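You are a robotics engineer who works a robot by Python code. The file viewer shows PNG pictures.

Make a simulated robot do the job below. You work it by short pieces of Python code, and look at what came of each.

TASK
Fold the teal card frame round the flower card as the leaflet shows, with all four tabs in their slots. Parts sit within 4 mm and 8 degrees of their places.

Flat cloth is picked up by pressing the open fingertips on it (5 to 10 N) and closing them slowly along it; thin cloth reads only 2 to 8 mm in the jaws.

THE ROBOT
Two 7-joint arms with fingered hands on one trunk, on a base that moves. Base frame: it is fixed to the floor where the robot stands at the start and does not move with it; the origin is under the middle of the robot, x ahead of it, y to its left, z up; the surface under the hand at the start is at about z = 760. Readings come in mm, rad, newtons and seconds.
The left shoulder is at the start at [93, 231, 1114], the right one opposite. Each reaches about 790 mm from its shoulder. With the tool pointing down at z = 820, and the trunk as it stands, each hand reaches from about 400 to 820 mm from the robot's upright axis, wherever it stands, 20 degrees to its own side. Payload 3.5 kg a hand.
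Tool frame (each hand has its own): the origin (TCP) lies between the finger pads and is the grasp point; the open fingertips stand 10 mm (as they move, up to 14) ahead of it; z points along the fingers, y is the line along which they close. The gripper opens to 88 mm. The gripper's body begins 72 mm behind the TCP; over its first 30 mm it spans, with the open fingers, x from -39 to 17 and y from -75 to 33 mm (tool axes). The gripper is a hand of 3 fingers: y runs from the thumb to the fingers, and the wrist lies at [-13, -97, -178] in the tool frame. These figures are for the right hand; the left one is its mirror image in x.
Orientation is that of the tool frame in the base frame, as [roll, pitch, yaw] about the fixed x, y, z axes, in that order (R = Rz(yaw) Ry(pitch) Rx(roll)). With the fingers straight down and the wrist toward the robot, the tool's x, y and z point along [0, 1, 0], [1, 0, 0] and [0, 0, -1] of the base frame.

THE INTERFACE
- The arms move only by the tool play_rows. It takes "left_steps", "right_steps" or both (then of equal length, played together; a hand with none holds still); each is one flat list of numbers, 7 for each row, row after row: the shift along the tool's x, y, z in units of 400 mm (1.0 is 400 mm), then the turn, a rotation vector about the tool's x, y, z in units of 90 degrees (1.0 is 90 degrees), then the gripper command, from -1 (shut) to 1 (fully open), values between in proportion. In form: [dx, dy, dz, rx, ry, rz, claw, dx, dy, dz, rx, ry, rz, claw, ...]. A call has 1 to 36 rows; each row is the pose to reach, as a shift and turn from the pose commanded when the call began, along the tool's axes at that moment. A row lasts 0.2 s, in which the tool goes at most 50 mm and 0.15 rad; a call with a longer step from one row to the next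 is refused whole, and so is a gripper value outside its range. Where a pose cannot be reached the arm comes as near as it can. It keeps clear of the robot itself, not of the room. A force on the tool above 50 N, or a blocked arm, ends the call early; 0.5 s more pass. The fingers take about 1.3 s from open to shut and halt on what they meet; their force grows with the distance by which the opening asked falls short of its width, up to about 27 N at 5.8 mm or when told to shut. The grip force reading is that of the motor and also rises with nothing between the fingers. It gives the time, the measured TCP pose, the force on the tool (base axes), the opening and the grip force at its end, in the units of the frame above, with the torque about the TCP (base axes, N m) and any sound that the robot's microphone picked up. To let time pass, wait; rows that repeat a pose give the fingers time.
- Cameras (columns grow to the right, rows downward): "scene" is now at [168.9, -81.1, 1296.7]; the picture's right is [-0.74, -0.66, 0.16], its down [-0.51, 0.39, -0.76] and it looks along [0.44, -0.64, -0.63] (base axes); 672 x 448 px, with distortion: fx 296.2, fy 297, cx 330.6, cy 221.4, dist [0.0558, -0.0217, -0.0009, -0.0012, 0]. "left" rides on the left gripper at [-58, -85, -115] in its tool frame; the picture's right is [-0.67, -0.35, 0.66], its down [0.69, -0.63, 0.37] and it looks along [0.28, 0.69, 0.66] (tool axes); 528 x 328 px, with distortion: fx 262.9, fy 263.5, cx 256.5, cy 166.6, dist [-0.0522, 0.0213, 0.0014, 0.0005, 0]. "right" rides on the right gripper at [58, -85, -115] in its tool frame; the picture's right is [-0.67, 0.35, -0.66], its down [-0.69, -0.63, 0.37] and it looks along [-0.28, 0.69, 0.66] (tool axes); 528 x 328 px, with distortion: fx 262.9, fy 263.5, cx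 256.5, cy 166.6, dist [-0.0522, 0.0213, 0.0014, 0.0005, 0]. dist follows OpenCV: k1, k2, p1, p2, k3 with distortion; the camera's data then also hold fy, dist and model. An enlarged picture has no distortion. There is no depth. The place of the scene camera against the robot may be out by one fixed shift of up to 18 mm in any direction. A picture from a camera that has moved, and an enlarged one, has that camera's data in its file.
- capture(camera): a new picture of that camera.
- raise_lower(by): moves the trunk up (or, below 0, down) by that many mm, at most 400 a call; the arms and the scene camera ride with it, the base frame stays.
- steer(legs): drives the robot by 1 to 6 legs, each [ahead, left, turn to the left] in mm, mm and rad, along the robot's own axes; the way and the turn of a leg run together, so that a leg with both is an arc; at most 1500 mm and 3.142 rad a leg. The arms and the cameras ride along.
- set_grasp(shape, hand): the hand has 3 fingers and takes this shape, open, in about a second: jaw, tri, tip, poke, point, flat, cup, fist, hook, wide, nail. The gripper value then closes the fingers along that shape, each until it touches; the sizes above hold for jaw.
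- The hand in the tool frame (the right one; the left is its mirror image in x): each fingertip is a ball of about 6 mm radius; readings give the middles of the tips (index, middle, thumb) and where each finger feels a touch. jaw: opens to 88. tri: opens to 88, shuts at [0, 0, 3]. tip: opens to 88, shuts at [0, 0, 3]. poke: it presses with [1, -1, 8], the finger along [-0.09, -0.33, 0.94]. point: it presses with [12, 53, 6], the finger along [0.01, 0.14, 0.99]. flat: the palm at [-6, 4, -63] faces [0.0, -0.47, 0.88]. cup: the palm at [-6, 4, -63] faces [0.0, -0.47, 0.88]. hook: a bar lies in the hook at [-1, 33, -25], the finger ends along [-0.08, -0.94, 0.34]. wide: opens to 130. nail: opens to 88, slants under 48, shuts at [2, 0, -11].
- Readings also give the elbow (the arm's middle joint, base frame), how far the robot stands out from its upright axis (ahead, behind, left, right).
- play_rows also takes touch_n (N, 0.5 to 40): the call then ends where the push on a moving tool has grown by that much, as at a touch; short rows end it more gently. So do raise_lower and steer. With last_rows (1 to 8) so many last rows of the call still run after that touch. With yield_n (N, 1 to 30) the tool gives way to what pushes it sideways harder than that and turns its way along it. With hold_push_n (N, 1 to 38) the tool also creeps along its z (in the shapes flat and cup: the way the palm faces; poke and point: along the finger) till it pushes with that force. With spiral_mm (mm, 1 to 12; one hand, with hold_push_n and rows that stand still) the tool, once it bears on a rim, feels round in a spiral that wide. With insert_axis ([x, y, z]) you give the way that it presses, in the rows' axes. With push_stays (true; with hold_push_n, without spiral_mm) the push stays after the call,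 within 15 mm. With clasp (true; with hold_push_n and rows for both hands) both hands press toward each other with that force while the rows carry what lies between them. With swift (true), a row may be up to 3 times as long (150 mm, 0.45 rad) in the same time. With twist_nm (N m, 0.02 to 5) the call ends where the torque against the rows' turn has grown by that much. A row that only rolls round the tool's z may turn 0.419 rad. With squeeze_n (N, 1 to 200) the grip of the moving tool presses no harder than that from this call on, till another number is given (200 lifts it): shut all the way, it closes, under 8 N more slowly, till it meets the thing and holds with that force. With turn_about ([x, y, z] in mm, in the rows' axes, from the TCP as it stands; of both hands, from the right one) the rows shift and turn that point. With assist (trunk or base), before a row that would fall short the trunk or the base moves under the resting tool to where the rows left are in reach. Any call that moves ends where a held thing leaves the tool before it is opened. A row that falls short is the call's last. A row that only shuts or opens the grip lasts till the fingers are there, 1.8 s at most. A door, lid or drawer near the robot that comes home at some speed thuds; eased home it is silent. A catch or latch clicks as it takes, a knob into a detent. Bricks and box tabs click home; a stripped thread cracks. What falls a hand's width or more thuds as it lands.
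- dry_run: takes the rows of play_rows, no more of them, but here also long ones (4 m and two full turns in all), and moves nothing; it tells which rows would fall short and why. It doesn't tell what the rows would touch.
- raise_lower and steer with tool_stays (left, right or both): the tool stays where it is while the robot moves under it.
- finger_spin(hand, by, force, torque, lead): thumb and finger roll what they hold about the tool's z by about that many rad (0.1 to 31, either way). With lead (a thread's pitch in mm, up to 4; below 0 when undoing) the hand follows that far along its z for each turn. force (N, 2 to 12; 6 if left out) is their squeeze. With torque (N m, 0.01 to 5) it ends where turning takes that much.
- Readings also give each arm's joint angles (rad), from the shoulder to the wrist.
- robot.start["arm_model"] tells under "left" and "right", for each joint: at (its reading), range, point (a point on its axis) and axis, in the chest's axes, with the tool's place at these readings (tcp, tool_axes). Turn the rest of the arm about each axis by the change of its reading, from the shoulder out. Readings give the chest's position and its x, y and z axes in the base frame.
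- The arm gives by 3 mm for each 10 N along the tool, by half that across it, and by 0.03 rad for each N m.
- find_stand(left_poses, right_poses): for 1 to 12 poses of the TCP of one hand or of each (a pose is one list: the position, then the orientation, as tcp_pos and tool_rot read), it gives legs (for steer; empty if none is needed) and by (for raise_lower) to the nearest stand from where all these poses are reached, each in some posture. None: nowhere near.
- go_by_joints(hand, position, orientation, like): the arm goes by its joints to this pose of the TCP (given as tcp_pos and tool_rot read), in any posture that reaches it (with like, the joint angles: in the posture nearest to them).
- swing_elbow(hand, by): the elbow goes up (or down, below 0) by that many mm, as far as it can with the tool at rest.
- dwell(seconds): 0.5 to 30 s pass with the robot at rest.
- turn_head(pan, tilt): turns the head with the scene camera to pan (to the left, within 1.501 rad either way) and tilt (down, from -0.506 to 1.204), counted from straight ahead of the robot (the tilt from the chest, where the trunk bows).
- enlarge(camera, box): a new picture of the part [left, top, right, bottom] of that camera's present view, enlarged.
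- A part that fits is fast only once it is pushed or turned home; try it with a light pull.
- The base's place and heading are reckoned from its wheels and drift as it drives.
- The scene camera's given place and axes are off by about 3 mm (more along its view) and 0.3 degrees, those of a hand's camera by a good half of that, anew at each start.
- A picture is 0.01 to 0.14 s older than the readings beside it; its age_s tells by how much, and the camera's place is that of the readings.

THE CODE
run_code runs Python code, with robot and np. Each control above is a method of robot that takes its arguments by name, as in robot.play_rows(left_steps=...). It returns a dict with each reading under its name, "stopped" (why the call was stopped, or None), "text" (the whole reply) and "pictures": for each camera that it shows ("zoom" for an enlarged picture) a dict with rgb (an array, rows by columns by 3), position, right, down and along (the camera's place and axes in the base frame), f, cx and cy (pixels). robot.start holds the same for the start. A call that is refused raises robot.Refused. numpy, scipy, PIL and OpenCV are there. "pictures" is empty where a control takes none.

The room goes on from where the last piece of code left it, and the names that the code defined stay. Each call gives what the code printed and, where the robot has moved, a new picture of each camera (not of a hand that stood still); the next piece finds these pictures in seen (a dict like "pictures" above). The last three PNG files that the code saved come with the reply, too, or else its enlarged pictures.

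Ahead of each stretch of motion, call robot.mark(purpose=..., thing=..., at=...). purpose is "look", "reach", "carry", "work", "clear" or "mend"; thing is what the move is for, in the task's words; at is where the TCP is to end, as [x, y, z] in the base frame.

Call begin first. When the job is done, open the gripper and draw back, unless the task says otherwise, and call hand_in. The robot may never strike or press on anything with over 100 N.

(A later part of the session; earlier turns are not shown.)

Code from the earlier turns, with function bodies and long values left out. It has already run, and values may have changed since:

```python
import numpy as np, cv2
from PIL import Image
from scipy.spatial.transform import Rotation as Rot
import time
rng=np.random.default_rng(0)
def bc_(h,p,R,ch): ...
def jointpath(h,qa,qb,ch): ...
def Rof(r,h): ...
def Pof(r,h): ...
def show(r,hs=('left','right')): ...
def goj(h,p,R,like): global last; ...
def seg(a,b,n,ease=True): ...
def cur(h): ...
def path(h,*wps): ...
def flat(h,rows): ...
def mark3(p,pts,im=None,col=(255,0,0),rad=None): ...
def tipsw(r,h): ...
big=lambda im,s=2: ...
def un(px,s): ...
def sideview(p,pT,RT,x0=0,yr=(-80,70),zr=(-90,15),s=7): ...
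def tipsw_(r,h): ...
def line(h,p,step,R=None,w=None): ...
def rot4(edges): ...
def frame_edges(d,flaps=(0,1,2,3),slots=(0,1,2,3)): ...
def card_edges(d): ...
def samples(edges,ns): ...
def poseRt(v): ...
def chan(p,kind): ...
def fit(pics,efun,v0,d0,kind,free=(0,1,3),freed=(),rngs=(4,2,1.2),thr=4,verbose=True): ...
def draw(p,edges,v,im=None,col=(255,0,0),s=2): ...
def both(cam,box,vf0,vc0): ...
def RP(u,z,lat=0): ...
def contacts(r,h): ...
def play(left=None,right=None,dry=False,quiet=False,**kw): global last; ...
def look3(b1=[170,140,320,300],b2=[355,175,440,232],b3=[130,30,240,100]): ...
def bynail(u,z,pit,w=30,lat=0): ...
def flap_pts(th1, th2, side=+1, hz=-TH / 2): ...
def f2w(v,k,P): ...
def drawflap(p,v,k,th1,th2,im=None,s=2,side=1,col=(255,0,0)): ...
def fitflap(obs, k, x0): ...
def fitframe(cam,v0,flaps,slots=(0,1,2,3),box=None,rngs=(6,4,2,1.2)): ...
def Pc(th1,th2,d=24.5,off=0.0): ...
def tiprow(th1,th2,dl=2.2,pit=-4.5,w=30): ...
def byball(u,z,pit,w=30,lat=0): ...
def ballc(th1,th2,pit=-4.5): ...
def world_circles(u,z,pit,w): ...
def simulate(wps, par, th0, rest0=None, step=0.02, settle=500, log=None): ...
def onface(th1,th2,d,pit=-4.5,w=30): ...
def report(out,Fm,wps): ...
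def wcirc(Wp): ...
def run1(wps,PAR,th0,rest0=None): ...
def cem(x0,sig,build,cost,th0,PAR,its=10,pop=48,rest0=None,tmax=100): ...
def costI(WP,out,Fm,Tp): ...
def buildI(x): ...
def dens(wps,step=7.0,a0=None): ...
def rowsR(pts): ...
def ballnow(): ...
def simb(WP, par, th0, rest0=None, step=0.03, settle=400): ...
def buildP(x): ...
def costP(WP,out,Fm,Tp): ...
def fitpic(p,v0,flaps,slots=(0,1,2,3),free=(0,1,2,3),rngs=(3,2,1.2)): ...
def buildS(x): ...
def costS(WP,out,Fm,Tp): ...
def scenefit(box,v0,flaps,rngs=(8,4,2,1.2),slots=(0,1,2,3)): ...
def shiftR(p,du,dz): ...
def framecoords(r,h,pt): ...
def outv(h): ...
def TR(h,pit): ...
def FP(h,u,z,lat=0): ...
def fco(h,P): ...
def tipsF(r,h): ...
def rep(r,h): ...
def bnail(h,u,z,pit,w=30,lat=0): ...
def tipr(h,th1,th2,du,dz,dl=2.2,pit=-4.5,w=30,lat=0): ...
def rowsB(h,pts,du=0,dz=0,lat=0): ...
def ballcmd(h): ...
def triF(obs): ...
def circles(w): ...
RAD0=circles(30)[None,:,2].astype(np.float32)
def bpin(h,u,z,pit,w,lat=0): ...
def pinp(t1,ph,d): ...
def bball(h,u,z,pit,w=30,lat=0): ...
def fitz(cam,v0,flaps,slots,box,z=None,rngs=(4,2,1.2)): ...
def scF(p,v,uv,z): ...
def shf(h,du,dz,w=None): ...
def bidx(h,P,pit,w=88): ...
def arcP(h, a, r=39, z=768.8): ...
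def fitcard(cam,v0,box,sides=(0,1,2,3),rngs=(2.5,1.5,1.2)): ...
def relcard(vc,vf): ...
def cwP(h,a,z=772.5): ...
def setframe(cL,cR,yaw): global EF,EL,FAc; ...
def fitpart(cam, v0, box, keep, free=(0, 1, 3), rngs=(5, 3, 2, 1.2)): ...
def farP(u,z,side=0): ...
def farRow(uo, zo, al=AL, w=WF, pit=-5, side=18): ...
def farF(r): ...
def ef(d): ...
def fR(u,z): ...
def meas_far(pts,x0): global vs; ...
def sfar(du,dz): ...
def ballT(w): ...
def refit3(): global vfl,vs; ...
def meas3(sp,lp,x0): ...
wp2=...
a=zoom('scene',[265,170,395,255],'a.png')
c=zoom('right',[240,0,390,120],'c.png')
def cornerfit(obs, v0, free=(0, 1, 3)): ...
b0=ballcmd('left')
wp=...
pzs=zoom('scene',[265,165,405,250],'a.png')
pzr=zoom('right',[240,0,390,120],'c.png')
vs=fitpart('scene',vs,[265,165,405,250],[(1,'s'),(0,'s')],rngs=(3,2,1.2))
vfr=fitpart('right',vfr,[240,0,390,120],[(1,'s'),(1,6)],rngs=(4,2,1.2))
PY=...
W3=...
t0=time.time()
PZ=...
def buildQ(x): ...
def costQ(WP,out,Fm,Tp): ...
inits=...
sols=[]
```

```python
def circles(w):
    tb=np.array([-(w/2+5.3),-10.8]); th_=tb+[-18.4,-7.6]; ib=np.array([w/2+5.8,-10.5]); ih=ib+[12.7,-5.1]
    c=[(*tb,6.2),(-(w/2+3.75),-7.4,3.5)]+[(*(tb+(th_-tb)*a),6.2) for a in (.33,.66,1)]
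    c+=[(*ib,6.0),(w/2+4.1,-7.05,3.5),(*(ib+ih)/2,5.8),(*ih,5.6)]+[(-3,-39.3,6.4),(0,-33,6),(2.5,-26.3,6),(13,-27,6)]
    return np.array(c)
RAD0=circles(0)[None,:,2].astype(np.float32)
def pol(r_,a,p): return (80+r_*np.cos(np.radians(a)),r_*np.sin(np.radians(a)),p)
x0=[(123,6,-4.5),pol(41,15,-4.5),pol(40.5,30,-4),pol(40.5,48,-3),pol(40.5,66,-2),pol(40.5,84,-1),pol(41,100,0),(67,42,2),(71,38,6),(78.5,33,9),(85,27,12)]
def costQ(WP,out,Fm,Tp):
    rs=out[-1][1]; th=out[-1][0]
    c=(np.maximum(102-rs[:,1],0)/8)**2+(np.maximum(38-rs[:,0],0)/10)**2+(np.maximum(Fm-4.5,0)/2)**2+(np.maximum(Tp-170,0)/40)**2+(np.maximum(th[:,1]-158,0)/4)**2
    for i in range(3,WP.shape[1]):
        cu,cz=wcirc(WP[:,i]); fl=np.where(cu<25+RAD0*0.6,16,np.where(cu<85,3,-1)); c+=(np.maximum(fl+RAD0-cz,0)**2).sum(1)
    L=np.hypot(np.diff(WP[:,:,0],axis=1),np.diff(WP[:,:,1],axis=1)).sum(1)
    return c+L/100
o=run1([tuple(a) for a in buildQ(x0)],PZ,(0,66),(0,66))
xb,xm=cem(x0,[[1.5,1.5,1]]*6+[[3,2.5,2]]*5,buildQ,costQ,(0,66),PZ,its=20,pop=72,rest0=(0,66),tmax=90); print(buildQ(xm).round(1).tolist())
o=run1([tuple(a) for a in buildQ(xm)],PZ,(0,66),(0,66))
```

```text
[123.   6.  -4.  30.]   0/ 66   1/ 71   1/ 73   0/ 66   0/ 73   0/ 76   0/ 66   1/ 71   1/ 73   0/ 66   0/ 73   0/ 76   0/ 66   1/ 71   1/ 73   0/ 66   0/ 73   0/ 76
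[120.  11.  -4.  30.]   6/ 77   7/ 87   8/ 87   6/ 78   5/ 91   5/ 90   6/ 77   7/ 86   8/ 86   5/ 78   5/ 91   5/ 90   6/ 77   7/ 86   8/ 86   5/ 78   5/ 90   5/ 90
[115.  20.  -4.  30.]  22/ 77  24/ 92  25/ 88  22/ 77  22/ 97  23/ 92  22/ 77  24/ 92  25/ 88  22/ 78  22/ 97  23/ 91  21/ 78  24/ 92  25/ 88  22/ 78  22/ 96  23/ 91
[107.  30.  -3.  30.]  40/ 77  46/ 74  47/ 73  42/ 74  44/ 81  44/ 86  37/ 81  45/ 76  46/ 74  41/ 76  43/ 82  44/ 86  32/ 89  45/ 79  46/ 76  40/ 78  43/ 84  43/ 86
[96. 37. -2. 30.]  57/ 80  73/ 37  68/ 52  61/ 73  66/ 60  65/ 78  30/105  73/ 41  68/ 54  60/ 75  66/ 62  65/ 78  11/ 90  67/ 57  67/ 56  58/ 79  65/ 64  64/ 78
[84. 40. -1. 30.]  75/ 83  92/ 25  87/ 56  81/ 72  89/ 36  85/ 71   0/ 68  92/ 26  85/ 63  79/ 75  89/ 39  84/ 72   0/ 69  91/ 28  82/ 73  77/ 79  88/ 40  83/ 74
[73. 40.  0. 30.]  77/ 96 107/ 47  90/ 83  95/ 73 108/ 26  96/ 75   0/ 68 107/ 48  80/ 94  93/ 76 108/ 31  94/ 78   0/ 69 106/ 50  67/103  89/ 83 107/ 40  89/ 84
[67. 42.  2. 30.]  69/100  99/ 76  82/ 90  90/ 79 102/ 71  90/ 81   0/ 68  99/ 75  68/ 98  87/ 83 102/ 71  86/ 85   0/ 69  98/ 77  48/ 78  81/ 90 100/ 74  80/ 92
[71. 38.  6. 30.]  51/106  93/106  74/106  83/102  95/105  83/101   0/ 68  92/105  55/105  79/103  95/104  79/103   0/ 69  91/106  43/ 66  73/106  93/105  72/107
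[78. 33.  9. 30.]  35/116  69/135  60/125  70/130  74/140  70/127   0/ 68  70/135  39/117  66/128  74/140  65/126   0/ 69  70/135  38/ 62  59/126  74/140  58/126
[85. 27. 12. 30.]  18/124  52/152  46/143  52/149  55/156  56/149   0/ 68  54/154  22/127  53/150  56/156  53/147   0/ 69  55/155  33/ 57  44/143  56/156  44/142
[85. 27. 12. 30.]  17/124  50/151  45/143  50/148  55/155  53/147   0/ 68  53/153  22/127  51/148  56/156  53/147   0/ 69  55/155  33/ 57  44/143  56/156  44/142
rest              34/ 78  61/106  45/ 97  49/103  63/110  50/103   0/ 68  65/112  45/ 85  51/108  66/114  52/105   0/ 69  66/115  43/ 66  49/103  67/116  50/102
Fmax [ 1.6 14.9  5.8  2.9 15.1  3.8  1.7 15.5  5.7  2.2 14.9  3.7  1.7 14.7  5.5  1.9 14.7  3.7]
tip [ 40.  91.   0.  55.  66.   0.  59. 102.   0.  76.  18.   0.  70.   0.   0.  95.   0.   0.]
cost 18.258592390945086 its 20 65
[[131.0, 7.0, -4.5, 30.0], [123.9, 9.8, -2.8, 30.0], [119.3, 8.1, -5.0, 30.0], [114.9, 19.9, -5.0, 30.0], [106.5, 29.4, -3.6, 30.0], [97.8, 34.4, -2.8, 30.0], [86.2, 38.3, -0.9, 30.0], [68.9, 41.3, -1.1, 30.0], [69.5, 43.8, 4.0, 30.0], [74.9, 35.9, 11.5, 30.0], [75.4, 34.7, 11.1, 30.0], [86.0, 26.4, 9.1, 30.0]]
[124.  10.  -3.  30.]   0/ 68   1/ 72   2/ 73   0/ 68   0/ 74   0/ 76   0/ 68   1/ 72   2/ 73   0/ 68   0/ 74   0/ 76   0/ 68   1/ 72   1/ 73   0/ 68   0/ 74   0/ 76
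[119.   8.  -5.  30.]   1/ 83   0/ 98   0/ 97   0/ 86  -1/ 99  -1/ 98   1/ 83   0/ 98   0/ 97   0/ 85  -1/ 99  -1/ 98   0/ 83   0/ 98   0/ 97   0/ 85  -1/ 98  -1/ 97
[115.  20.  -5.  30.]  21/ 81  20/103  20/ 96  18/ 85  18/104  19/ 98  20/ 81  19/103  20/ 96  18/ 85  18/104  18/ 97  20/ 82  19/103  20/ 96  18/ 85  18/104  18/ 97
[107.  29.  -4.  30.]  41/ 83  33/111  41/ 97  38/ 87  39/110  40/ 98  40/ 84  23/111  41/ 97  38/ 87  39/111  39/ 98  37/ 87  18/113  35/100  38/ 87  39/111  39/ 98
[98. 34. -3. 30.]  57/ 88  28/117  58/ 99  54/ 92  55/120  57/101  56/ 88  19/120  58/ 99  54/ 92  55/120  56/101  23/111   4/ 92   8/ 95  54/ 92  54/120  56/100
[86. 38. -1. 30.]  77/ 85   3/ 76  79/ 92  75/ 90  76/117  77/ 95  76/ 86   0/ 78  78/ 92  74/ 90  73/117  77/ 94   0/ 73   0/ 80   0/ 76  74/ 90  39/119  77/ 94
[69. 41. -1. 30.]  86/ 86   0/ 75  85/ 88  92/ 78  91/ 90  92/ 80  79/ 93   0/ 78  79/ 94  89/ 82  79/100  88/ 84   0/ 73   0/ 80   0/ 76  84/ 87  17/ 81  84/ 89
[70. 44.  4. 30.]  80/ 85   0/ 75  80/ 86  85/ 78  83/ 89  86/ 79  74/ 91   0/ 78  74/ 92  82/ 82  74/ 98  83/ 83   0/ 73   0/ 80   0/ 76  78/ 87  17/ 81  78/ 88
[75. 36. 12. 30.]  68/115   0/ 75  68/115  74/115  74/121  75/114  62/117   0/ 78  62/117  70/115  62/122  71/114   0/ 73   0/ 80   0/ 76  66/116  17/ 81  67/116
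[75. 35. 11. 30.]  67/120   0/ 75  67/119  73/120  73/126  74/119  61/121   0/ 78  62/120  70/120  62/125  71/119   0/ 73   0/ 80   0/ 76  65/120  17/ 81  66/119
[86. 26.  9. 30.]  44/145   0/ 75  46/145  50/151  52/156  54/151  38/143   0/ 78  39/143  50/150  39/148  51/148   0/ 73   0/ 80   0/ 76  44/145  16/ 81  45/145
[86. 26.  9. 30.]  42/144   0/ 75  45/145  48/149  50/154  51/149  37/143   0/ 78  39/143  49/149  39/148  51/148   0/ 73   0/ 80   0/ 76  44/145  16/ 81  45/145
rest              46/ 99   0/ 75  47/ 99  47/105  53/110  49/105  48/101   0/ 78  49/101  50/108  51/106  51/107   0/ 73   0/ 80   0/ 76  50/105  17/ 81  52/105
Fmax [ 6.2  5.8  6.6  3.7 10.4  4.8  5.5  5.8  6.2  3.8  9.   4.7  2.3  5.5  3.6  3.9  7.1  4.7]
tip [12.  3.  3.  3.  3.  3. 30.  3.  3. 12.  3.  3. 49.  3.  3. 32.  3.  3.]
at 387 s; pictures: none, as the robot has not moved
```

```python
def buildR(x): return np.array([(131,7,-4.5,40)]+[(a[0],max(a[1],5.3),np.clip(a[2],-5,14),np.clip(a[3],24,48)) for a in x])
def costR(WP,out,Fm,Tp):
    rs=out[-1][1]; th=out[-1][0]
    c=(np.maximum(66-rs[:,1],0)/8)**2+(np.maximum(55-rs[:,0],0)/14)**2+(np.maximum(Fm-3.5,0)/2)**2+(np.maximum(Tp-170,0)/40)**2
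    for i in range(3,WP.shape[1]):
        cu,cz=wcirc(WP[:,i]); fl=np.where(cu<25+RAD0*0.6,16,np.where(cu<85,3,-1)); c+=(np.maximum(fl+RAD0-cz,0)**2).sum(1)+(np.maximum(3-cu,0)**2).sum(1)/4
    L=np.hypot(np.diff(WP[:,:,0],axis=1),np.diff(WP[:,:,1],axis=1)).sum(1)
    return c+L/100
x0=[(123,5.5,-4.5,44)]+[pol(r_,a,-4.5)+(44,) for r_,a in ((41,12),(40.5,22),(40,34),(39,46),(38,60),(37,74),(37,90))]
o=run1([tuple(a) for a in buildR(x0)],PZ,(0,66),(0,66))
xb,xm=cem(x0,[[1.2,1.2,0.7,2]]*4+[[2,2,1,2]]*4,buildR,costR,(0,66),PZ,its=24,pop=72,rest0=(0,66),tmax=90); print(buildR(xm).round(1).tolist())
o=run1([tuple(a) for a in buildR(xm)],PZ,(0,66),(0,66)); wR=buildR(xm)
```

```text
[123.   6.  -4.  44.]   0/ 66   1/ 71   1/ 72   0/ 66   0/ 73   0/ 76   0/ 66   1/ 71   1/ 73   0/ 66   0/ 73   0/ 75   0/ 66   0/ 71   1/ 73   0/ 66   0/ 73   0/ 75
[120.   9.  -4.  44.]   3/ 77   5/ 84   5/ 85   3/ 77   3/ 89   3/ 89   3/ 76   5/ 84   5/ 85   3/ 77   3/ 88   3/ 89   3/ 76   5/ 84   5/ 85   3/ 77   3/ 88   3/ 89
[118.  15.  -4.  44.]  14/ 78  16/ 89  17/ 89  14/ 78  14/ 95  14/ 92  14/ 78  16/ 89  17/ 88  14/ 78  14/ 94  14/ 92  14/ 78  16/ 90  16/ 88  14/ 78  14/ 94  14/ 92
[113.  22.  -4.  44.]  27/ 78  29/ 94  30/ 89  27/ 79  27/100  28/ 93  27/ 78  26/100  30/ 89  27/ 79  27/ 99  28/ 93  27/ 79  25/102  30/ 89  27/ 79  27/ 99  28/ 93
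[107.  28.  -4.  44.]  40/ 84  28/114  43/ 94  40/ 84  39/112  41/ 98  40/ 84  22/114  41/ 97  40/ 84  39/113  41/ 98  40/ 85  18/114  40/ 98  40/ 84  38/114  41/ 98
[99. 33. -4. 44.]  55/ 92  25/119  53/108  55/ 90  42/120  57/103  54/ 92  18/121  45/109  55/ 90  30/119  57/102  54/ 92   7/112  30/113  55/ 91  24/120  56/102
[90. 36. -4. 44.]  64/108   7/ 85  40/116  70/ 97  37/122  72/105  63/108   0/ 81  18/ 99  69/ 96  11/ 97  72/104  51/110   0/ 82   8/ 81  69/ 97   3/ 86  72/104
[80. 37. -4. 44.]  53/115   0/ 77  11/ 74  88/ 88   5/ 82  91/ 91  34/109   0/ 80   8/ 77  87/ 89   0/ 83  91/ 91  22/ 83   0/ 82   7/ 79  87/ 90   1/ 83  90/ 92
[80. 37. -4. 44.]  49/116   0/ 77   8/ 73  88/ 83   0/ 80  91/ 86  22/ 76   0/ 80   8/ 77  88/ 85   0/ 83  91/ 87  21/ 78   0/ 82   7/ 79  87/ 86   1/ 83  91/ 89
rest              19/ 70   0/ 77   7/ 73  42/ 66   0/ 80  45/ 66  21/ 76   0/ 80   8/ 77  46/ 66   0/ 83  49/ 66  21/ 78   0/ 82   7/ 79  47/ 66   1/ 83  51/ 66
Fmax [ 9.9 13.8 10.3 16.2 14.2 16.3  9.1 12.   8.3 16.  13.3 16.1  7.7 11.2  7.4 15.8 12.5 15.9]
tip [17.  0.  0. 16.  0.  0. 37.  0.  0. 35.  0.  0. 61.  0.  0. 66.  0.  0.]
cost 11.051009926803959 its 24 56
[[131.0, 7.0, -4.5, 40.0], [126.5, 10.1, -3.9, 41.6], [120.4, 9.1, -4.5, 40.5], [116.7, 18.5, -4.8, 44.0], [113.1, 24.1, -4.8, 45.3], [108.5, 29.2, -2.7, 47.3], [102.9, 33.5, -5.0, 44.6], [90.9, 39.7, -3.3, 44.6], [78.2, 41.4, -4.9, 41.5]]
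[126.  10.  -4.  42.]   0/ 66   0/ 66   0/ 67   0/ 66   0/ 66   0/ 67   0/ 66   0/ 66   0/ 67   0/ 66   0/ 66   0/ 67   0/ 66   0/ 66   0/ 67   0/ 66   0/ 66   0/ 67
[120.   9.  -4.  41.]   2/ 78   0/ 90   1/ 90   0/ 82   0/ 92   0/ 92   2/ 78   0/ 90   1/ 90   0/ 82   0/ 92   0/ 92   1/ 78   0/ 90   0/ 90   0/ 81   0/ 92   0/ 91
[117.  18.  -5.  44.]  17/ 77  17/ 96  17/ 91  14/ 82  14/ 98  14/ 94  17/ 78  16/ 96  17/ 91  14/ 82  14/ 98  14/ 94  16/ 78  16/ 96  16/ 91  14/ 82  14/ 98  14/ 93
[113.  24.  -5.  45.]  27/ 76  27/ 97  28/ 89  24/ 81  25/100  25/ 93  26/ 78  27/ 97  28/ 90  24/ 81  25/ 99  25/ 93  24/ 81  27/ 97  27/ 90  24/ 82  25/ 99  25/ 92
[109.  29.  -3.  47.]  36/ 78  39/ 97  39/ 87  35/ 80  36/100  36/ 91  33/ 83  38/ 97  39/ 87  34/ 81  36/100  36/ 91  28/ 89  38/ 97  36/ 90  34/ 81  36/ 99  36/ 91
[103.  33.  -5.  45.]  45/ 83  50/100  51/ 86  46/ 81  48/102  48/ 90  34/ 94  50/ 99  51/ 86  45/ 82  48/101  48/ 90  25/101  49/ 99  27/105  44/ 84  48/101  48/ 90
[91. 40. -3. 45.]  44/100  72/ 91  70/ 79  66/ 77  71/ 92  71/ 79   6/ 71  72/ 90  64/ 86  65/ 80  71/ 91  70/ 80   0/ 69  71/ 90   0/ 72  58/ 88  71/ 91  68/ 82
[78. 41. -5. 41.]   8/ 66  94/ 78  70/ 96  84/ 77  93/ 79  87/ 77   0/ 66  93/ 78  38/ 91  80/ 82  93/ 79  84/ 81   0/ 69  92/ 79   0/ 72  41/ 99  93/ 79  73/ 93
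[78. 41. -5. 41.]   4/ 66  94/ 75  64/100  84/ 77  94/ 76  86/ 78   0/ 66  93/ 77  25/ 66  79/ 84  93/ 77  82/ 84   0/ 69  92/ 79   0/ 72  19/ 67  93/ 77  68/ 97
rest               3/ 66  48/ 66  28/ 66  38/ 66  48/ 66  41/ 66   0/ 66  51/ 66  24/ 66  38/ 66  51/ 66  42/ 66   0/ 69  52/ 66   0/ 72  18/ 67  53/ 66  36/ 66
Fmax [1.5 6.3 2.4 1.5 5.5 2.4 1.4 6.3 2.5 1.6 5.5 2.6 1.4 5.9 2.4 1.7 5.4 2.6]
tip [41.  5.  4. 20.  5.  4. 54.  5.  4. 54.  5.  4. 65.  5.  4. 85.  5.  4.]
at 387 s; pictures: none, as the robot has not moved
```

```python
from scipy.ndimage import gaussian_filter1d
def smooth(W,sig=0.55,n=2):
    W=np.array(W,float); t=np.arange(len(W)); tt=np.arange(0,len(W)+1.0,0.1); F=np.stack([np.interp(tt,t,W[:,i]) for i in range(4)],1)
    F=np.r_[np.repeat(F[:1],10,0),F]; return gaussian_filter1d(F,sig*10,axis=0,mode='nearest')[::10//n]
WB=[(a[0]-1.8,a[1],a[2],a[3]) for a in [np.array([147.5,10.5,-4.5,30])]+wp2]
WC=[tuple(b0)]+[tuple(a) for a in wp]
SB=smooth(WB,n=1); SC=smooth(WC,n=2); WW=np.r_[SB,SC]
N=3000; U=lambda a,b: rng.uniform(a,b,N)
PS=np.c_[U(0.2,1.0),22*U(1.0,2.3),22+0*U(0,1),U(24,50),U(-2.5,2.5),U(-0.5,3),24.5+0*U(0,1),U(0.3,1.5)]
t0=time.time(); out,Fm,Tp=simb(np.repeat(WW[None],N,0),PS,(0,16),(0,16),step=0.03); print(time.time()-t0)
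thB=out[len(SB)-1][0]; rsC=out[-1][1]
e=(np.maximum(thB[:,0]-1,0)/3)**2+((thB[:,1]-91)/4)**2+(np.maximum(rsC[:,0]-1,0)/3)**2+((rsC[:,1]-66)/5)**2
i=np.argsort(e)[:25]; print(np.c_[PS[i][:,[0,1,3,4,5,7]],thB[i],rsC[i],e[i],Tp[i]].round(1))
print('frac success',(rsC[:,0]>30).mean())
```

```text
7.571733236312866
[[  0.4  50.6  36.5   0.4   2.9   1.3   7.2  75.9   6.3  61.9  22.4  77.6]
 [  0.2  49.5  31.9   2.    2.    1.3   5.7  73.9   7.8  67.5  26.   87.9]
 [  0.2  48.2  35.7   1.3   1.2   1.4   7.9  71.9   5.2  66.4  30.2  52.6]
 [  0.3  46.4  45.5   2.    1.9   1.2   6.2  73.    4.9  53.5  31.1   0. ]
 [  0.3  43.9  47.8   1.5   3.    1.4   1.   79.6   9.9  46.9  31.5   0.1]
 [  0.2  47.   34.5  -0.9   2.8   1.4  11.6  72.7   1.5  66.1  33.4  57.1]
 [  0.3  50.1  37.5   0.6   2.8   1.2   9.9  71.5   1.2  61.5  33.4  63.3]
 [  0.2  40.5  41.1   1.1   2.3   1.4   6.4  75.1  11.2  57.   33.9   0. ]
 [  0.4  50.   49.6   1.6   2.4   1.2   6.5  73.9   1.8  48.2  34.4   8.1]
 [  0.2  43.3  49.    2.1   1.4   1.4   6.   72.8   6.5  50.6  36.2   0. ]
 [  0.3  48.6  43.9   1.5   1.    1.4   8.5  70.1   2.8  57.9  36.4   6.2]
 [  0.4  46.3  40.    0.7   2.8   1.2   7.   75.5  12.6  56.7  37.5  40.8]
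 [  0.2  41.8  45.5   0.5   2.3   1.3  10.3  70.8   5.4  53.1  43.8   0. ]
 [  0.4  45.   32.4  -0.4   2.7   1.4   8.8  75.5  15.2  66.1  44.   62.2]
 [  0.3  46.1  46.2   2.1   0.7   1.4   7.5  70.    9.8  55.3  45.4   0. ]
 [  0.4  46.2  33.6   1.5   2.8   1.5   1.2  79.7  20.8  62.4  52.2  67.5]
 [  0.4  46.8  34.7   0.7   2.9   1.2   7.   75.3  18.3  61.8  53.2  65.2]
 [  0.4  43.7  36.5  -0.4   2.5   1.4  11.1  72.   14.3  62.   54.1  36.1]
 [  0.2  46.6  45.4   1.5   0.9   1.3  11.7  64.7   4.2  56.5  60.7   0. ]
 [  0.4  48.2  26.2   2.4   2.9   1.    1.3  77.2  21.9  69.9  61.2 112.5]
 [  0.4  48.8  40.3   2.1   1.6   1.3   5.6  73.4  19.5  57.4  62.8  37.1]
 [  0.2  43.7  30.9   1.9   0.5   1.5   7.6  70.2  17.8  71.8  64.9  47.1]
 [  0.3  45.9  25.   -0.1   2.1   1.3  11.3  70.6  16.8  75.9  69.6  92. ]
 [  0.2  50.5  48.9  -1.2   2.9   1.4  15.9  66.6   3.9  49.3  74.2  16.3]
 [  0.2  49.4  48.4   1.5   0.3   1.3  13.3  61.4   5.7  54.8  79.2   0. ]]
frac success 0.7816666666666666
at 387 s; pictures: none, as the robot has not moved
```

```python
N=8000
PS=np.c_[U(0.2,1.0),22*U(1.0,2.3),22+0*U(0,1),U(24,50),U(-3,2.5),U(-0.5,4),U(21,24.5),U(0.3,1.5)]
t0=time.time(); out,Fm,Tp=simb(np.repeat(WW[None],N,0),PS,(0,16),(0,16),step=0.03); print(time.time()-t0)
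thB=out[len(SB)-1][0]; rsC=out[-1][1]; FB=out[len(SB)-1][3]
e=(np.maximum(thB[:,0]-1,0)/3)**2+((thB[:,1]-91)/4)**2+(np.maximum(rsC[:,0]-1,0)/3)**2+((rsC[:,1]-66)/5)**2
i=np.argsort(e)[:25]; np.set_printoptions(linewidth=200,suppress=True); print(np.c_[PS[i][:,[0,1,3,4,5,6,7]],thB[i],rsC[i],FB[i],e[i],Tp[i]].round(1))
print('frac success',(rsC[:,0]>30).mean())
```

```text
20.924864292144775
[[  0.4  49.2  35.9  -1.5   3.7  23.1   1.3   1.6  85.5   0.   61.4  -1.1  -0.7   2.8  70. ]
 [  0.3  47.6  36.5  -1.6   2.8  22.5   1.4   2.4  85.2   0.   62.1  -1.2  -0.7   3.   45.8]
 [  0.5  48.2  30.7  -2.    3.2  21.7   1.1   3.6  84.7   1.9  66.9  -1.2  -0.7   3.4  80.3]
 [  0.3  48.1  39.6  -2.5   2.5  21.5   1.4   3.4  86.4   0.   59.6  -1.2  -0.7   3.6  29.2]
 [  0.3  44.6  32.8  -2.7   3.7  21.2   1.3   4.5  85.1   0.   63.7  -1.2  -0.6   3.8  55.4]
 [  0.2  43.5  28.6  -2.    3.8  22.5   1.    4.   84.4   0.   68.6  -1.2  -0.6   4.   62.7]
 [  0.3  44.5  38.5  -2.1   2.   21.2   1.1   3.9  84.9   0.   61.2  -1.2  -0.7   4.2  11.8]
 [  0.3  43.2  34.4  -2.8   3.7  21.    1.4   4.6  85.1   0.   61.8  -1.2  -0.7   4.3  43.5]
 [  0.4  49.4  32.7  -1.4   1.6  21.7   1.5   3.6  83.7   2.6  67.9  -1.2  -0.6   4.5  63.6]
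 [  0.3  44.1  27.3  -1.7   3.6  22.1   1.1   3.5  83.7   2.1  69.1  -1.2  -0.7   4.5  78.6]
 [  0.3  49.8  34.9  -1.7   3.4  21.8   1.2   3.6  83.8   0.   61.7  -1.2  -0.7   4.7  60.4]
 [  0.6  43.   38.   -2.9   3.2  21.7   1.3   3.1  87.2   4.6  58.8  -1.2  -0.7   4.9 108.3]
 [  0.5  50.3  29.   -1.    3.9  22.4   1.3   3.   82.2   2.3  66.1  -1.2  -0.7   5.4 109.6]
 [  0.5  41.7  39.4  -2.8   3.5  21.8   1.2   3.8  86.3   1.8  57.1  -1.2  -0.7   5.5  30.2]
 [  0.2  39.9  41.2  -1.8   2.4  21.9   1.4   3.   85.    0.   57.5  -1.2  -0.7   5.6   0. ]
 [  0.5  48.8  27.9  -2.5   2.2  21.3   1.2   3.8  86.    5.2  72.   -1.2  -0.6   5.9  87.9]
 [  0.2  33.4  32.6  -2.9   3.7  21.3   0.8   6.4  84.2   1.2  63.8  -1.2  -0.7   6.3   6.1]
 [  0.4  44.5  25.3  -1.7   3.6  22.1   0.9   4.6  83.    2.5  71.4  -1.2  -0.6   6.9  85.9]
 [  0.4  48.4  37.8  -2.2   2.8  21.    0.8   5.3  83.7   0.   59.8  -1.2  -0.7   6.9  38.1]
 [  0.3  46.6  34.4  -1.1   2.6  21.2   0.9   4.2  81.7   0.   62.5  -1.3  -0.7   7.1  45.6]
 [  0.2  43.9  38.3  -0.3   2.1  22.5   1.3   2.9  81.7   2.5  60.4  -1.2  -0.6   7.3  21.6]
 [  0.3  50.3  26.9  -0.8   3.5  21.9   1.    3.8  81.    0.   68.3  -1.2  -0.6   7.3 102.7]
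 [  0.3  44.6  29.3  -0.7   3.4  22.1   0.9   3.5  81.1   3.3  66.   -1.2  -0.7   7.4  72.6]
 [  0.2  48.2  27.3  -0.6   3.5  21.8   1.1   3.8  80.6   0.   67.4  -1.2  -0.6   7.7  92.2]
 [  0.3  43.2  27.5  -2.7   3.3  21.3   0.8   6.7  83.6   0.   70.8  -1.2  -0.5   7.9  56.4]]
frac success 0.7975
at 387 s; pictures: none, as the robot has not moved
```

```python
POST=PS[i[:12]].copy(); POST[:,5]-=np.linspace(0,2,12)
PN=np.array([(mn,m1,22,sb,du,dz,24.5,mu) for (sb,m1,mn,mu) in ((44,30,0.35,0.8),(36,44,0.35,1.1)) for du,dz in ((1.2,1.2),(-1.2,-0.3),(0,0))])
PP=np.r_[POST,PN]
x0=[(127,6,-4.5),(123,7,-4.5),(120.5,15,-4.5),(114.5,25,-4),(106,33.5,-3),(95.5,39,-1),(84,42,0),(73,42.5,2),(71,38,6),(78.5,32,9),(85,26,12)]
def buildQ(x): return np.array([(134,6,-4.5,30)]+[(a[0],max(a[1],5.0),np.clip(a[2],-4.5,14),30) for a in x])
o=run1([tuple(a) for a in buildQ(x0)],PP,(0,66),(0,66))
xb,xm=cem(x0,[[1.5,1.5,1]]*6+[[2.5,2,2]]*5,buildQ,costQ,(0,66),PP,its=24,pop=72,rest0=(0,66),tmax=100); print(buildQ(xm).round(1).tolist())
o=run1([tuple(a) for a in buildQ(xm)],PP,(0,66),(0,66)); wQ=buildQ(xm)
```

```text
[127.   6.  -4.  30.]   0/ 66   0/ 66   0/ 66   0/ 66   0/ 69   0/ 66   0/ 66   0/ 68   0/ 66   0/ 66   0/ 66   0/ 67   0/ 66   0/ 66   0/ 66   0/ 66   0/ 66   0/ 66
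[123.   7.  -4.  30.]   0/ 82   0/ 81   0/ 82   0/ 84   0/ 86   0/ 82   0/ 81   0/ 86   0/ 76   0/ 79   0/ 80   0/ 85   0/ 68   0/ 75   0/ 70   0/ 68   0/ 75   0/ 70
[120.  15.  -4.  30.]  12/ 79  12/ 80  12/ 81  12/ 84  12/ 85  12/ 81  12/ 82  12/ 85  12/ 78  12/ 79  12/ 80  13/ 87  10/ 70  12/ 78  12/ 72  10/ 70  12/ 77  12/ 72
[114.  25.  -4.  30.]  27/ 79  28/ 78  29/ 79  31/ 81  30/ 81  28/ 80  31/ 81  31/ 82  30/ 78  29/ 78  29/ 79  32/ 85  23/ 74  30/ 78  28/ 73  22/ 76  30/ 78  27/ 75
[106.  34.  -3.  30.]  24/ 97  24/ 98  33/ 92  30/ 97  36/ 91  24/ 98  45/ 83  40/ 87  48/ 76  41/ 82  24/100  51/ 77  34/ 84  50/ 69  43/ 79  27/ 90  50/ 70  37/ 87
[96. 39. -1. 30.]   0/ 66   0/ 66   4/ 72   0/ 66   6/ 69   2/ 74  10/ 71   9/ 69  65/ 77  21/ 85   0/ 70  65/ 78  34/100  70/ 53  57/ 86   3/ 73  70/ 54   7/ 81
[84. 42.  0. 30.]   0/ 66   0/ 66   4/ 72   0/ 66   6/ 69   2/ 74   7/ 68   8/ 69  70/ 90  15/ 76   0/ 70  62/ 96   3/ 66  87/ 58  51/104   0/ 69  85/ 64   1/ 73
[73. 42.  2. 30.]   0/ 66   0/ 66   4/ 72   0/ 66   6/ 69   2/ 74   7/ 68   8/ 69  50/ 84  15/ 76   0/ 70  30/ 66   0/ 66  84/ 88  17/ 66   0/ 69  75/ 96   1/ 73
[71. 38.  6. 30.]   0/ 66   0/ 66   4/ 72   0/ 66   6/ 69   2/ 74   7/ 68   8/ 69  41/ 70  15/ 76   0/ 70  30/ 66   0/ 66  86/106  15/ 66   0/ 69  70/112   1/ 73
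[78. 32.  9. 30.]   0/ 66   0/ 66   4/ 72   0/ 66   6/ 69   2/ 74   7/ 68   8/ 69  35/ 71  15/ 76   0/ 70  30/ 66   0/ 66  63/134  14/ 66   0/ 69  56/132   1/ 73
[85. 26. 12. 30.]   0/ 66   0/ 66   4/ 72   0/ 66   6/ 69   2/ 74   7/ 68   8/ 69  30/ 64  15/ 76   0/ 70  30/ 66   0/ 66  45/150  14/ 66   0/ 69  42/148   1/ 73
[85. 26. 12. 30.]   0/ 66   0/ 66   4/ 72   0/ 66   6/ 69   2/ 74   7/ 68   8/ 69  30/ 64  15/ 76   0/ 70  30/ 66   0/ 66  42/149  14/ 66   0/ 69  41/148   1/ 73
rest               0/ 66   0/ 66   4/ 72   0/ 66   6/ 69   2/ 74   7/ 68   8/ 69  41/ 70  15/ 76   0/ 70  30/ 66   0/ 66  44/106  14/ 66   0/ 69  50/112   1/ 73
Fmax [1.3 1.5 1.7 1.9 1.8 1.7 2.1 1.9 2.3 1.8 1.9 2.6 1.  4.2 1.6 1.2 4.3 1.7]
tip [131. 124. 131.  89. 103. 109.  57.  75. 119. 129. 116.  17.  62.  18.  69. 112.  78. 126.]
cost 12.526956876061544 its 24 75
[[134.0, 6.0, -4.5, 30.0], [124.8, 6.0, -4.5, 30.0], [126.8, 5.2, -4.5, 30.0], [120.8, 14.7, -4.3, 30.0], [114.0, 23.1, -2.7, 30.0], [103.1, 31.8, 0.2, 30.0], [94.6, 36.2, 0.4, 30.0], [81.8, 38.9, 2.3, 30.0], [80.0, 44.4, 4.1, 30.0], [79.5, 36.3, 10.7, 30.0], [84.4, 28.3, 6.1, 30.0], [86.6, 31.2, 14.0, 30.0]]
[125.   6.  -4.  30.]   0/ 74   0/ 73   0/ 74   0/ 76   0/ 78   0/ 74   0/ 72   0/ 77   0/ 67   0/ 72   0/ 71   0/ 76   0/ 66   0/ 66   0/ 66   0/ 66   0/ 66   0/ 66
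[127.   5.  -4.  30.]   0/ 68   0/ 67   0/ 68   0/ 69   0/ 70   0/ 68   0/ 67   0/ 70   0/ 66   0/ 67   0/ 67   0/ 69   0/ 66   0/ 66   0/ 66   0/ 66   0/ 66   0/ 66
[121.  15.  -4.  30.]  13/ 77  12/ 77  13/ 78  13/ 81  14/ 81  13/ 78  12/ 80  14/ 81  11/ 78  12/ 77  12/ 78  14/ 83   8/ 72  10/ 78   9/ 75   7/ 72  10/ 78   9/ 75
[114.  23.  -3.  30.]  28/ 82  28/ 85  29/ 85  30/ 90  30/ 88  29/ 84  28/ 91  30/ 89  26/ 90  28/ 85  28/ 88  30/ 94  22/ 80  26/ 92  24/ 86  22/ 80  26/ 91  24/ 86
[103.  32.   0.  30.]  50/ 84  51/ 88  52/ 87  52/ 95  53/ 89  52/ 86  50/100  53/ 92  48/103  50/ 89  50/ 94  52/101  43/ 90  47/108  46/100  42/ 90  47/107  45/ 98
[95. 36.  0. 30.]  55/ 91  66/ 83  67/ 81  68/ 88  69/ 80  67/ 79  67/ 95  69/ 84  64/101  66/ 84  66/ 89  69/ 92  59/ 91  62/108  62/101  58/ 91  63/107  61/ 99
[82. 39.  2. 30.]  23/ 72  81/ 84  85/ 77  89/ 78  84/ 80  82/ 81  89/ 84  88/ 77  87/ 92  88/ 76  88/ 80  92/ 78  80/ 91  85/102  84/ 97  80/ 90  86/100  83/ 95
[80. 44.  4. 30.]  22/ 72  63/ 89  71/ 80  69/ 86  69/ 83  69/ 82  72/ 84  71/ 82  72/ 86  75/ 77  70/ 84  77/ 78  69/ 83  76/ 83  76/ 80  66/ 86  70/ 90  73/ 83
[79. 36. 11. 30.]  22/ 72  59/112  67/108  65/112  65/109  64/109  69/115  67/110  70/118  71/110  67/113  75/113  65/114  73/121  72/121  61/115  67/120  69/120
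[84. 28.  6. 30.]  22/ 72  48/135  58/138  56/139  56/136  55/136  55/143  58/139  59/150  61/145  57/142  64/149  46/139  49/144  48/143  48/140  54/147  52/146
[87. 31. 14. 30.]  22/ 72  43/127  52/128  49/130  50/127  50/127  48/133  52/129  51/137  55/132  51/132  56/135  40/130  42/135  41/134  42/130  46/136  45/135
[87. 31. 14. 30.]  22/ 72  43/127  52/128  49/130  50/127  50/127  48/133  52/129  50/137  55/132  50/131  55/134  40/130  42/135  41/134  42/130  46/136  44/135
rest              22/ 72  46/ 99  55/107  49/100  52/103  54/107  51/105  53/105  55/118  61/118  54/108  54/111  37/ 95  42/100  41/ 99  44/104  51/111  49/110
Fmax [ 2.4  3.3  3.8  6.2  4.2  3.7 10.2  5.5 12.   5.5  7.  11.2  3.4 10.6 10.1  3.8 12.7 10.1]
tip [94. 51. 58. 30. 32. 53. 23. 21. 40. 53. 47. 13. 26. 11. 13. 74. 25. 34.]
at 387 s; pictures: none, as the robot has not moved
```

```python
PP2=np.r_[POST[:8],PS[i[:4]],PN]
Wf=[(100,34,-4.5,30),(108,26,-4.5,30),(118,17,-4.5,30),(127,10,-4.5,30),(131,8.5,-4.5,30),(140,8.5,-4.5,30),(146,8,-4.5,30),(145,6,-4.5,30),(138,6,-4.5,30)]
o=run1(Wf,PP2,(0,66),(0,66)); RS=o[-1][1]
W4=[(140,6,-4.5,30),(130,6.5,-4.5,30),(125.5,10,-4.5,30),(121.5,18,-4.5,30),(114,27,-3,30),(103,35,-1,30),(90,40.5,0,30),(76,42.5,1,30),(73.5,42.5,3,30),(73.5,38.5,6,30),(78.5,32.5,9,30),(85,26,12,30)]
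o=run1(W4,PP2,RS,RS)
```

```text
[108.  26.  -4.  30.]   0/ 66   0/ 66   0/ 66   0/ 66   0/ 66   0/ 66   0/ 66   0/ 66   0/ 66   0/ 66   0/ 66   0/ 66   0/ 66   0/ 66   0/ 66   0/ 66   0/ 66   0/ 66
[118.  17.  -4.  30.]   0/ 52   0/ 52   0/ 53   0/ 53   0/ 55   0/ 53  -1/ 50   0/ 54   0/ 52   0/ 52   0/ 54   0/ 53   0/ 43   0/ 39   0/ 39   0/ 43   0/ 40   0/ 40
[127.  10.  -4.  30.]   0/ 26   0/ 24   0/ 25   0/ 23   0/ 26   0/ 25   0/ 20   0/ 25   0/ 26   0/ 24   0/ 26   0/ 25   0/ 18  -1/ 16  -1/ 16   0/ 18   0/ 17   0/ 16
[131.   8.  -4.  30.]  -1/ 20  -1/ 17   0/ 18  -1/ 16   0/ 20   0/ 18  -1/ 12  -1/ 18  -1/ 20   0/ 18   0/ 20   0/ 18  -1/ 11  -1/  8  -1/  8  -1/ 11  -1/  8  -1/  8
[140.   8.  -4.  30.]   0/ 14   0/ 13   0/ 14   0/ 11   0/ 15   0/ 13   0/  9   0/ 13   0/ 14   0/ 13   0/ 15   0/ 13   0/  8  -1/  4   0/  5   0/  8   0/  4   0/  5
[146.   8.  -4.  30.]   0/ 48   0/ 46   0/ 43   0/ 47   0/ 46   0/ 40   0/ 45   0/ 45   0/ 48   0/ 47   0/ 44   0/ 49   0/ 47   0/ 27   0/ 39   0/ 41   0/ 25   0/ 35
[145.   6.  -4.  30.]   0/ 50   0/ 48   0/ 44   0/ 50   0/ 46   0/ 41   0/ 46   0/ 47   0/ 50   0/ 49   0/ 44   0/ 51   0/ 50   0/ 42   0/ 46   0/ 43   0/ 37   0/ 39
[138.   6.  -4.  30.]   0/ 50   0/ 49   0/ 44   0/ 51   0/ 47   0/ 41   0/ 47   0/ 47   0/ 50   0/ 49   0/ 45   0/ 52   0/ 51   0/ 48   0/ 48   0/ 43   0/ 40   0/ 40
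[138.   6.  -4.  30.]   0/ 50   0/ 49   0/ 44   0/ 51   0/ 47   0/ 41   0/ 47   0/ 47   0/ 50   0/ 49   0/ 45   0/ 52   0/ 51   0/ 48   0/ 49   0/ 43   0/ 40   0/ 40
rest               0/ 50   0/ 49   0/ 44   0/ 51   0/ 47   0/ 41   0/ 47   0/ 47   0/ 50   0/ 49   0/ 45   0/ 52   0/ 51   0/ 48   0/ 49   0/ 43   0/ 40   0/ 40
Fmax [2.7 2.6 2.6 2.8 2.7 2.6 2.9 2.8 2.7 2.6 2.6 2.7 3.1 3.7 3.  3.1 3.6 3. ]
tip [0. 0. 0. 0. 0. 0. 0. 0. 0. 0. 0. 0. 0. 0. 0. 0. 0. 0.]
[130.   6.  -4.  30.]   0/ 56   0/ 54   1/ 51   0/ 56   0/ 58   2/ 49   0/ 50   0/ 57   0/ 56   0/ 55   1/ 52   0/ 57   0/ 51   0/ 48   0/ 49   0/ 44   1/ 43   0/ 42
[126.  10.  -4.  30.]   2/ 71   2/ 70   4/ 67   2/ 72   2/ 73   5/ 64   2/ 68   2/ 73   2/ 71   2/ 70   4/ 67   2/ 73   2/ 58   4/ 59   3/ 57   2/ 57   3/ 59   3/ 57
[122.  18.  -4.  30.]  14/ 72  13/ 72  15/ 69  14/ 75  14/ 74  16/ 66  14/ 71  14/ 75  14/ 72  13/ 72  15/ 69  14/ 75  13/ 61  15/ 64  14/ 62  13/ 61  14/ 65  14/ 62
[114  27  -3  30]  30/ 73  30/ 74  32/ 71  31/ 78  31/ 77  33/ 68  31/ 76  31/ 78  30/ 73  30/ 74  32/ 71  31/ 77  28/ 65  32/ 71  30/ 67  27/ 66  30/ 72  29/ 68
[103  35  -1  30]  50/ 72  50/ 74  53/ 69  52/ 78  52/ 74  54/ 65  52/ 78  52/ 76  50/ 72  50/ 73  53/ 68  52/ 76  47/ 70  53/ 76  50/ 74  46/ 71  51/ 78  49/ 74
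[90. 40.  0. 30.]  62/ 79  69/ 71  75/ 57  72/ 72  74/ 63  76/ 53  75/ 67  75/ 64  62/ 79  68/ 73  74/ 58  66/ 80  69/ 67  76/ 68  73/ 68  68/ 67  74/ 70  72/ 69
[76. 42.  1. 30.]  28/ 62  47/ 77  89/ 61  50/ 80  85/ 71  90/ 59  90/ 68  85/ 72  28/ 62  34/ 64  88/ 63  28/ 60  88/ 66  97/ 56  94/ 58  89/ 59  96/ 55  95/ 53
[74. 42.  3. 30.]  27/ 62  38/ 63  91/ 63  38/ 61  85/ 74  91/ 61  90/ 73  85/ 76  27/ 62  32/ 62  89/ 65  27/ 59  90/ 67  99/ 58  97/ 59  92/ 60  99/ 56  98/ 53
[74. 38.  6. 30.]  27/ 61  35/ 60  89/ 84  35/ 57  83/ 91  89/ 84  88/ 95  83/ 93  27/ 61  32/ 61  87/ 85  27/ 59  88/ 93  98/ 85  95/ 87  89/ 89  97/ 83  96/ 79
[78. 32.  9. 30.]  27/ 61  35/ 60  80/127  35/ 57  74/122  77/124  71/130  73/124  27/ 61  32/ 61  78/123  27/ 59  67/131  70/136  69/136  77/143  75/141  72/145
[85 26 12 30]  27/ 61  33/ 59  60/150  35/ 57  56/144  59/148  51/149  54/145  27/ 61  32/ 61  59/148  27/ 59  45/147  50/153  48/152  51/152  55/157  54/157
[85 26 12 30]  27/ 61  33/ 59  59/149  35/ 57  53/143  58/148  50/148  51/143  27/ 61  32/ 61  58/147  27/ 59  42/145  48/152  46/150  50/151  55/157  53/157
rest              27/ 61  35/ 60  60/119  35/ 57  53/112  63/120  52/110  51/110  27/ 61  32/ 61  59/117  27/ 59  46/103  55/109  53/108  56/116  63/121  62/121
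Fmax [ 1.7  2.   6.2  2.4  2.5  3.2  6.4  2.7  1.7  1.9  3.1  2.1 10.1 18.6 17.6 13.5 19.3 18.9]
tip [103.  56.  35.  22.   0.   2.   1.   0. 103.  64.  54.  51.  58.   5.  22.  71.   2.   8.]
at 387 s; pictures: none, as the robot has not moved
```

```python
def fp(th1,th2,n,sd,k=1): return Rot.from_euler('z',90*k,degrees=True).apply(flap_pts(th1,th2,sd)[n])
Image.fromarray(big(c['rgb'],3)[150:700,500:1300]).save('a.png'); Image.fromarray(big(a['rgb'],4)[600:1150,0:800]).save('b.png')
Image.fromarray(big(pzr['rgb'],3)[150:984,500:1300]).save('c.png')
print(c['position'],a['position'],pzr['position'])
```

```text
[ 445.3 -571.2  887.3] [ 149.6 -367.2 1290.8] [ 444.7 -570.1  887.9]
at 387 s; pictures: a.png, b.png, c.png
```

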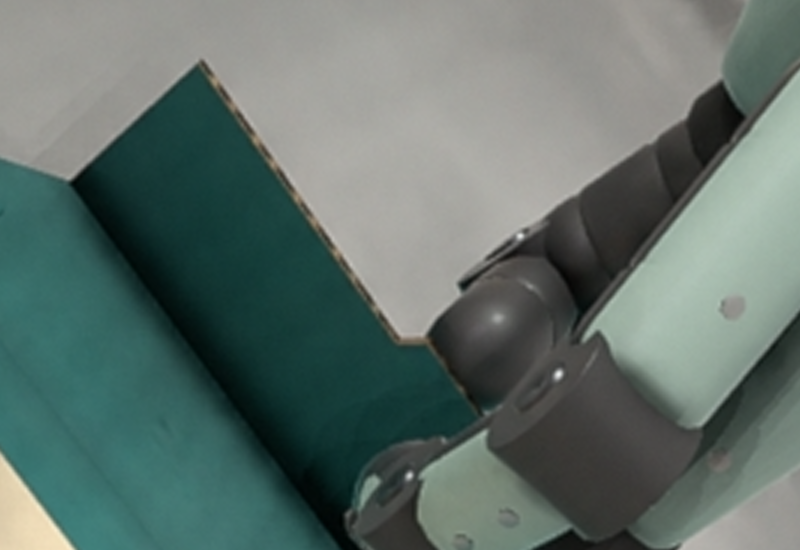

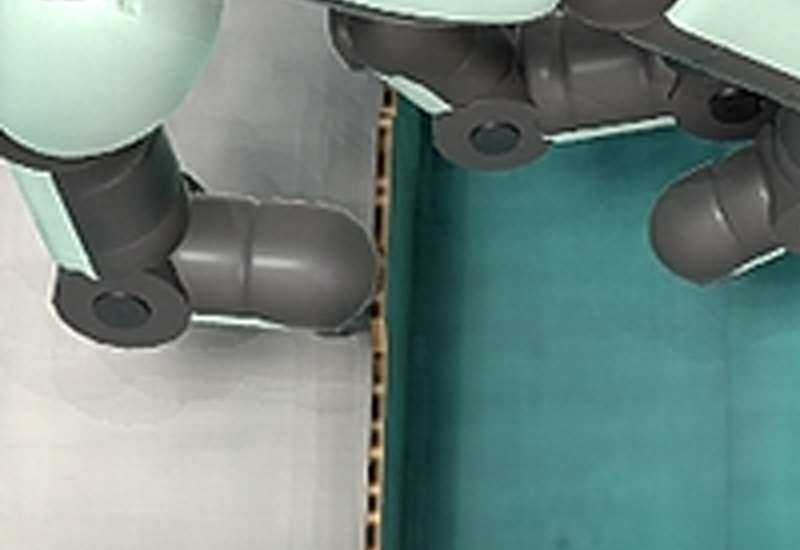

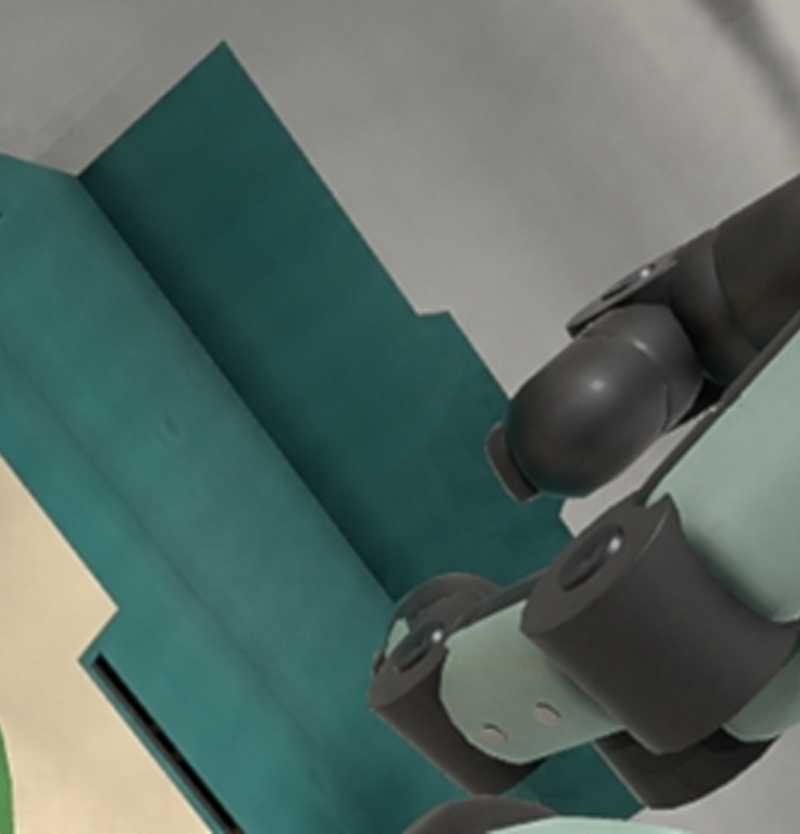

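```python
cv_=lambda x,y:((x+500+.5)/3-.5,(y+150+.5)/3-.5)
for th in ((1,88),(1,91),(4,88)):
    vB=cornerfit([(c,fp(*th,'e+',1),cv_(201,62)),(c,fp(*th,'h2+',1),cv_(71,181)),(c,fp(*th,'r+',1),cv_(398,343)),(c,fp(*th,'t+',1),cv_(426,343)),(c,fp(*th,'e-',1),(401,314)),(c,fp(*th,'h1+',1),(104,82))],vfr,free=(0,1,2,3))
    print(triF([(c,vB,cv_(490,352)),(a,np.array([517.73,-454.43,761.5,-10.12,0,0]),(78.5,216))]), fp(*th,'t+',-1).round(1))
th=(0,66)
vC=cornerfit([(pzr,fp(*th,'e+',1),cv_(223,42)),(pzr,fp(*th,'h2+',1),cv_(79,176)),(pzr,fp(*th,'r+',1),cv_(419,317)),(pzr,fp(*th,'t+',1),cv_(446,312)),(pzr,fp(*th,'h1+',1),(104,82)),(pzr,(-16.07,57.68,0),cv_(100,654))],vfr,free=(0,1,2,3))
print(triF([(pzr,vC,cv_(577,425)),(pzs,vs,(166,203))]))
```

```text
[ 518.5 -447.1  760.3  -11.5    0.     0. ] [ 0.   0.  -0.1  0.2 -0.1  0.3 -0.1 -0.1  0.1 -0.1  0.  -0.2]
(array([ -7.4, 118.3,  27.4]), [0.6, 0.6]) [-13.  114.6  24.4]
[ 519.3 -447.1  760.7  -11.     0.     0. ] [-0.2  0.   0.  -0.  -0.1  0.3 -0.1 -0.   0.3 -0.1  0.1 -0.2]
(array([ -7.2, 118.3,  27. ]), [0.6, 0.6]) [-13.  113.3  24.5]
[ 517.7 -445.3  758.4  -12.1    0.     0. ] [ 0.1 -0.1  0.4 -0.2 -0.1  0.2 -0.1 -0.1 -0.  -0.  -0.3  0.2]
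(array([ -7.6, 118.2,  28.5]), [1.1, 1.1]) [-13.  113.2  26.2]
[ 520.  -451.1  764.5   -9.8    0.     0. ] [-0.2 -0.1 -0.5  0.2  0.   0.3  0.2  0.2  0.1 -0.3  0.4 -0.2]
(array([-4.6, 76. , 44.7]), [0.0, 0.0])
at 387 s; pictures: none, as the robot has not moved
```

```python
N=600
PW_=np.c_[U(0.3,0.7),22*U(1.3,2.2),22+0*U(0,1),U(28,46),U(-2.5,0.8),U(0,3.6),U(23.5,24.5),U(0.9,1.5)]
def ev_(W,th=(0,66),P=PW_,sm=False):
    W=np.array(W,float); out,Fm,Tp=simb(np.repeat(W[None],len(P),0),P,th,th,step=0.03); rs=out[-1][1]
    print('ok %.2f'%((rs[:,0]>30)&(rs[:,1]>92)).mean(),'wall set %.2f'%(rs[:,0]>30).mean(),'F90 %.1f'%np.percentile(Fm,90),'Tip90 %.0f'%np.percentile(Tp,90),'rest',np.median(rs,0).round()); return out
for t_ in (0,1,2):
  for th in ((0,66),(0,48)):
    base=[(134,6,-4.5),(125,5.5,-4.5),(123.5,7,-4.5),(120.5,14,-4.5),(113.8,23,-3),(103.5,32,0),(94.5,36.4,0.5),(83,39,2),(76,40.5,3),(75.5,37,6),(79.5,32,9),(85,26,11)]
    W=[]
    for j,(u_,z_,p_) in enumerate(base):
        v=np.array([u_-80,z_]); v=v*(1-(t_-0.5)*(3<=j<=8)/np.linalg.norm(v)); W.append((80+v[0],v[1],p_,30))
    print(t_,th,end=' '); ev_(W,th)
```

```text
0 (0, 66) ok 0.78 wall set 0.83 F90 22.1 Tip90 123 rest [ 49. 112.]
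0 (0, 48) ok 0.85 wall set 1.00 F90 23.6 Tip90 27 rest [ 57. 114.]
1 (0, 66) ok 0.81 wall set 0.95 F90 25.1 Tip90 72 rest [ 54. 112.]
1 (0, 48) ok 0.89 wall set 1.00 F90 24.6 Tip90 1 rest [ 57. 116.]
2 (0, 66) ok 0.81 wall set 0.90 F90 26.7 Tip90 34 rest [ 56. 114.]
2 (0, 48) ok 0.86 wall set 0.89 F90 24.8 Tip90 1 rest [ 55. 116.]
at 387 s; pictures: none, as the robot has not moved
```

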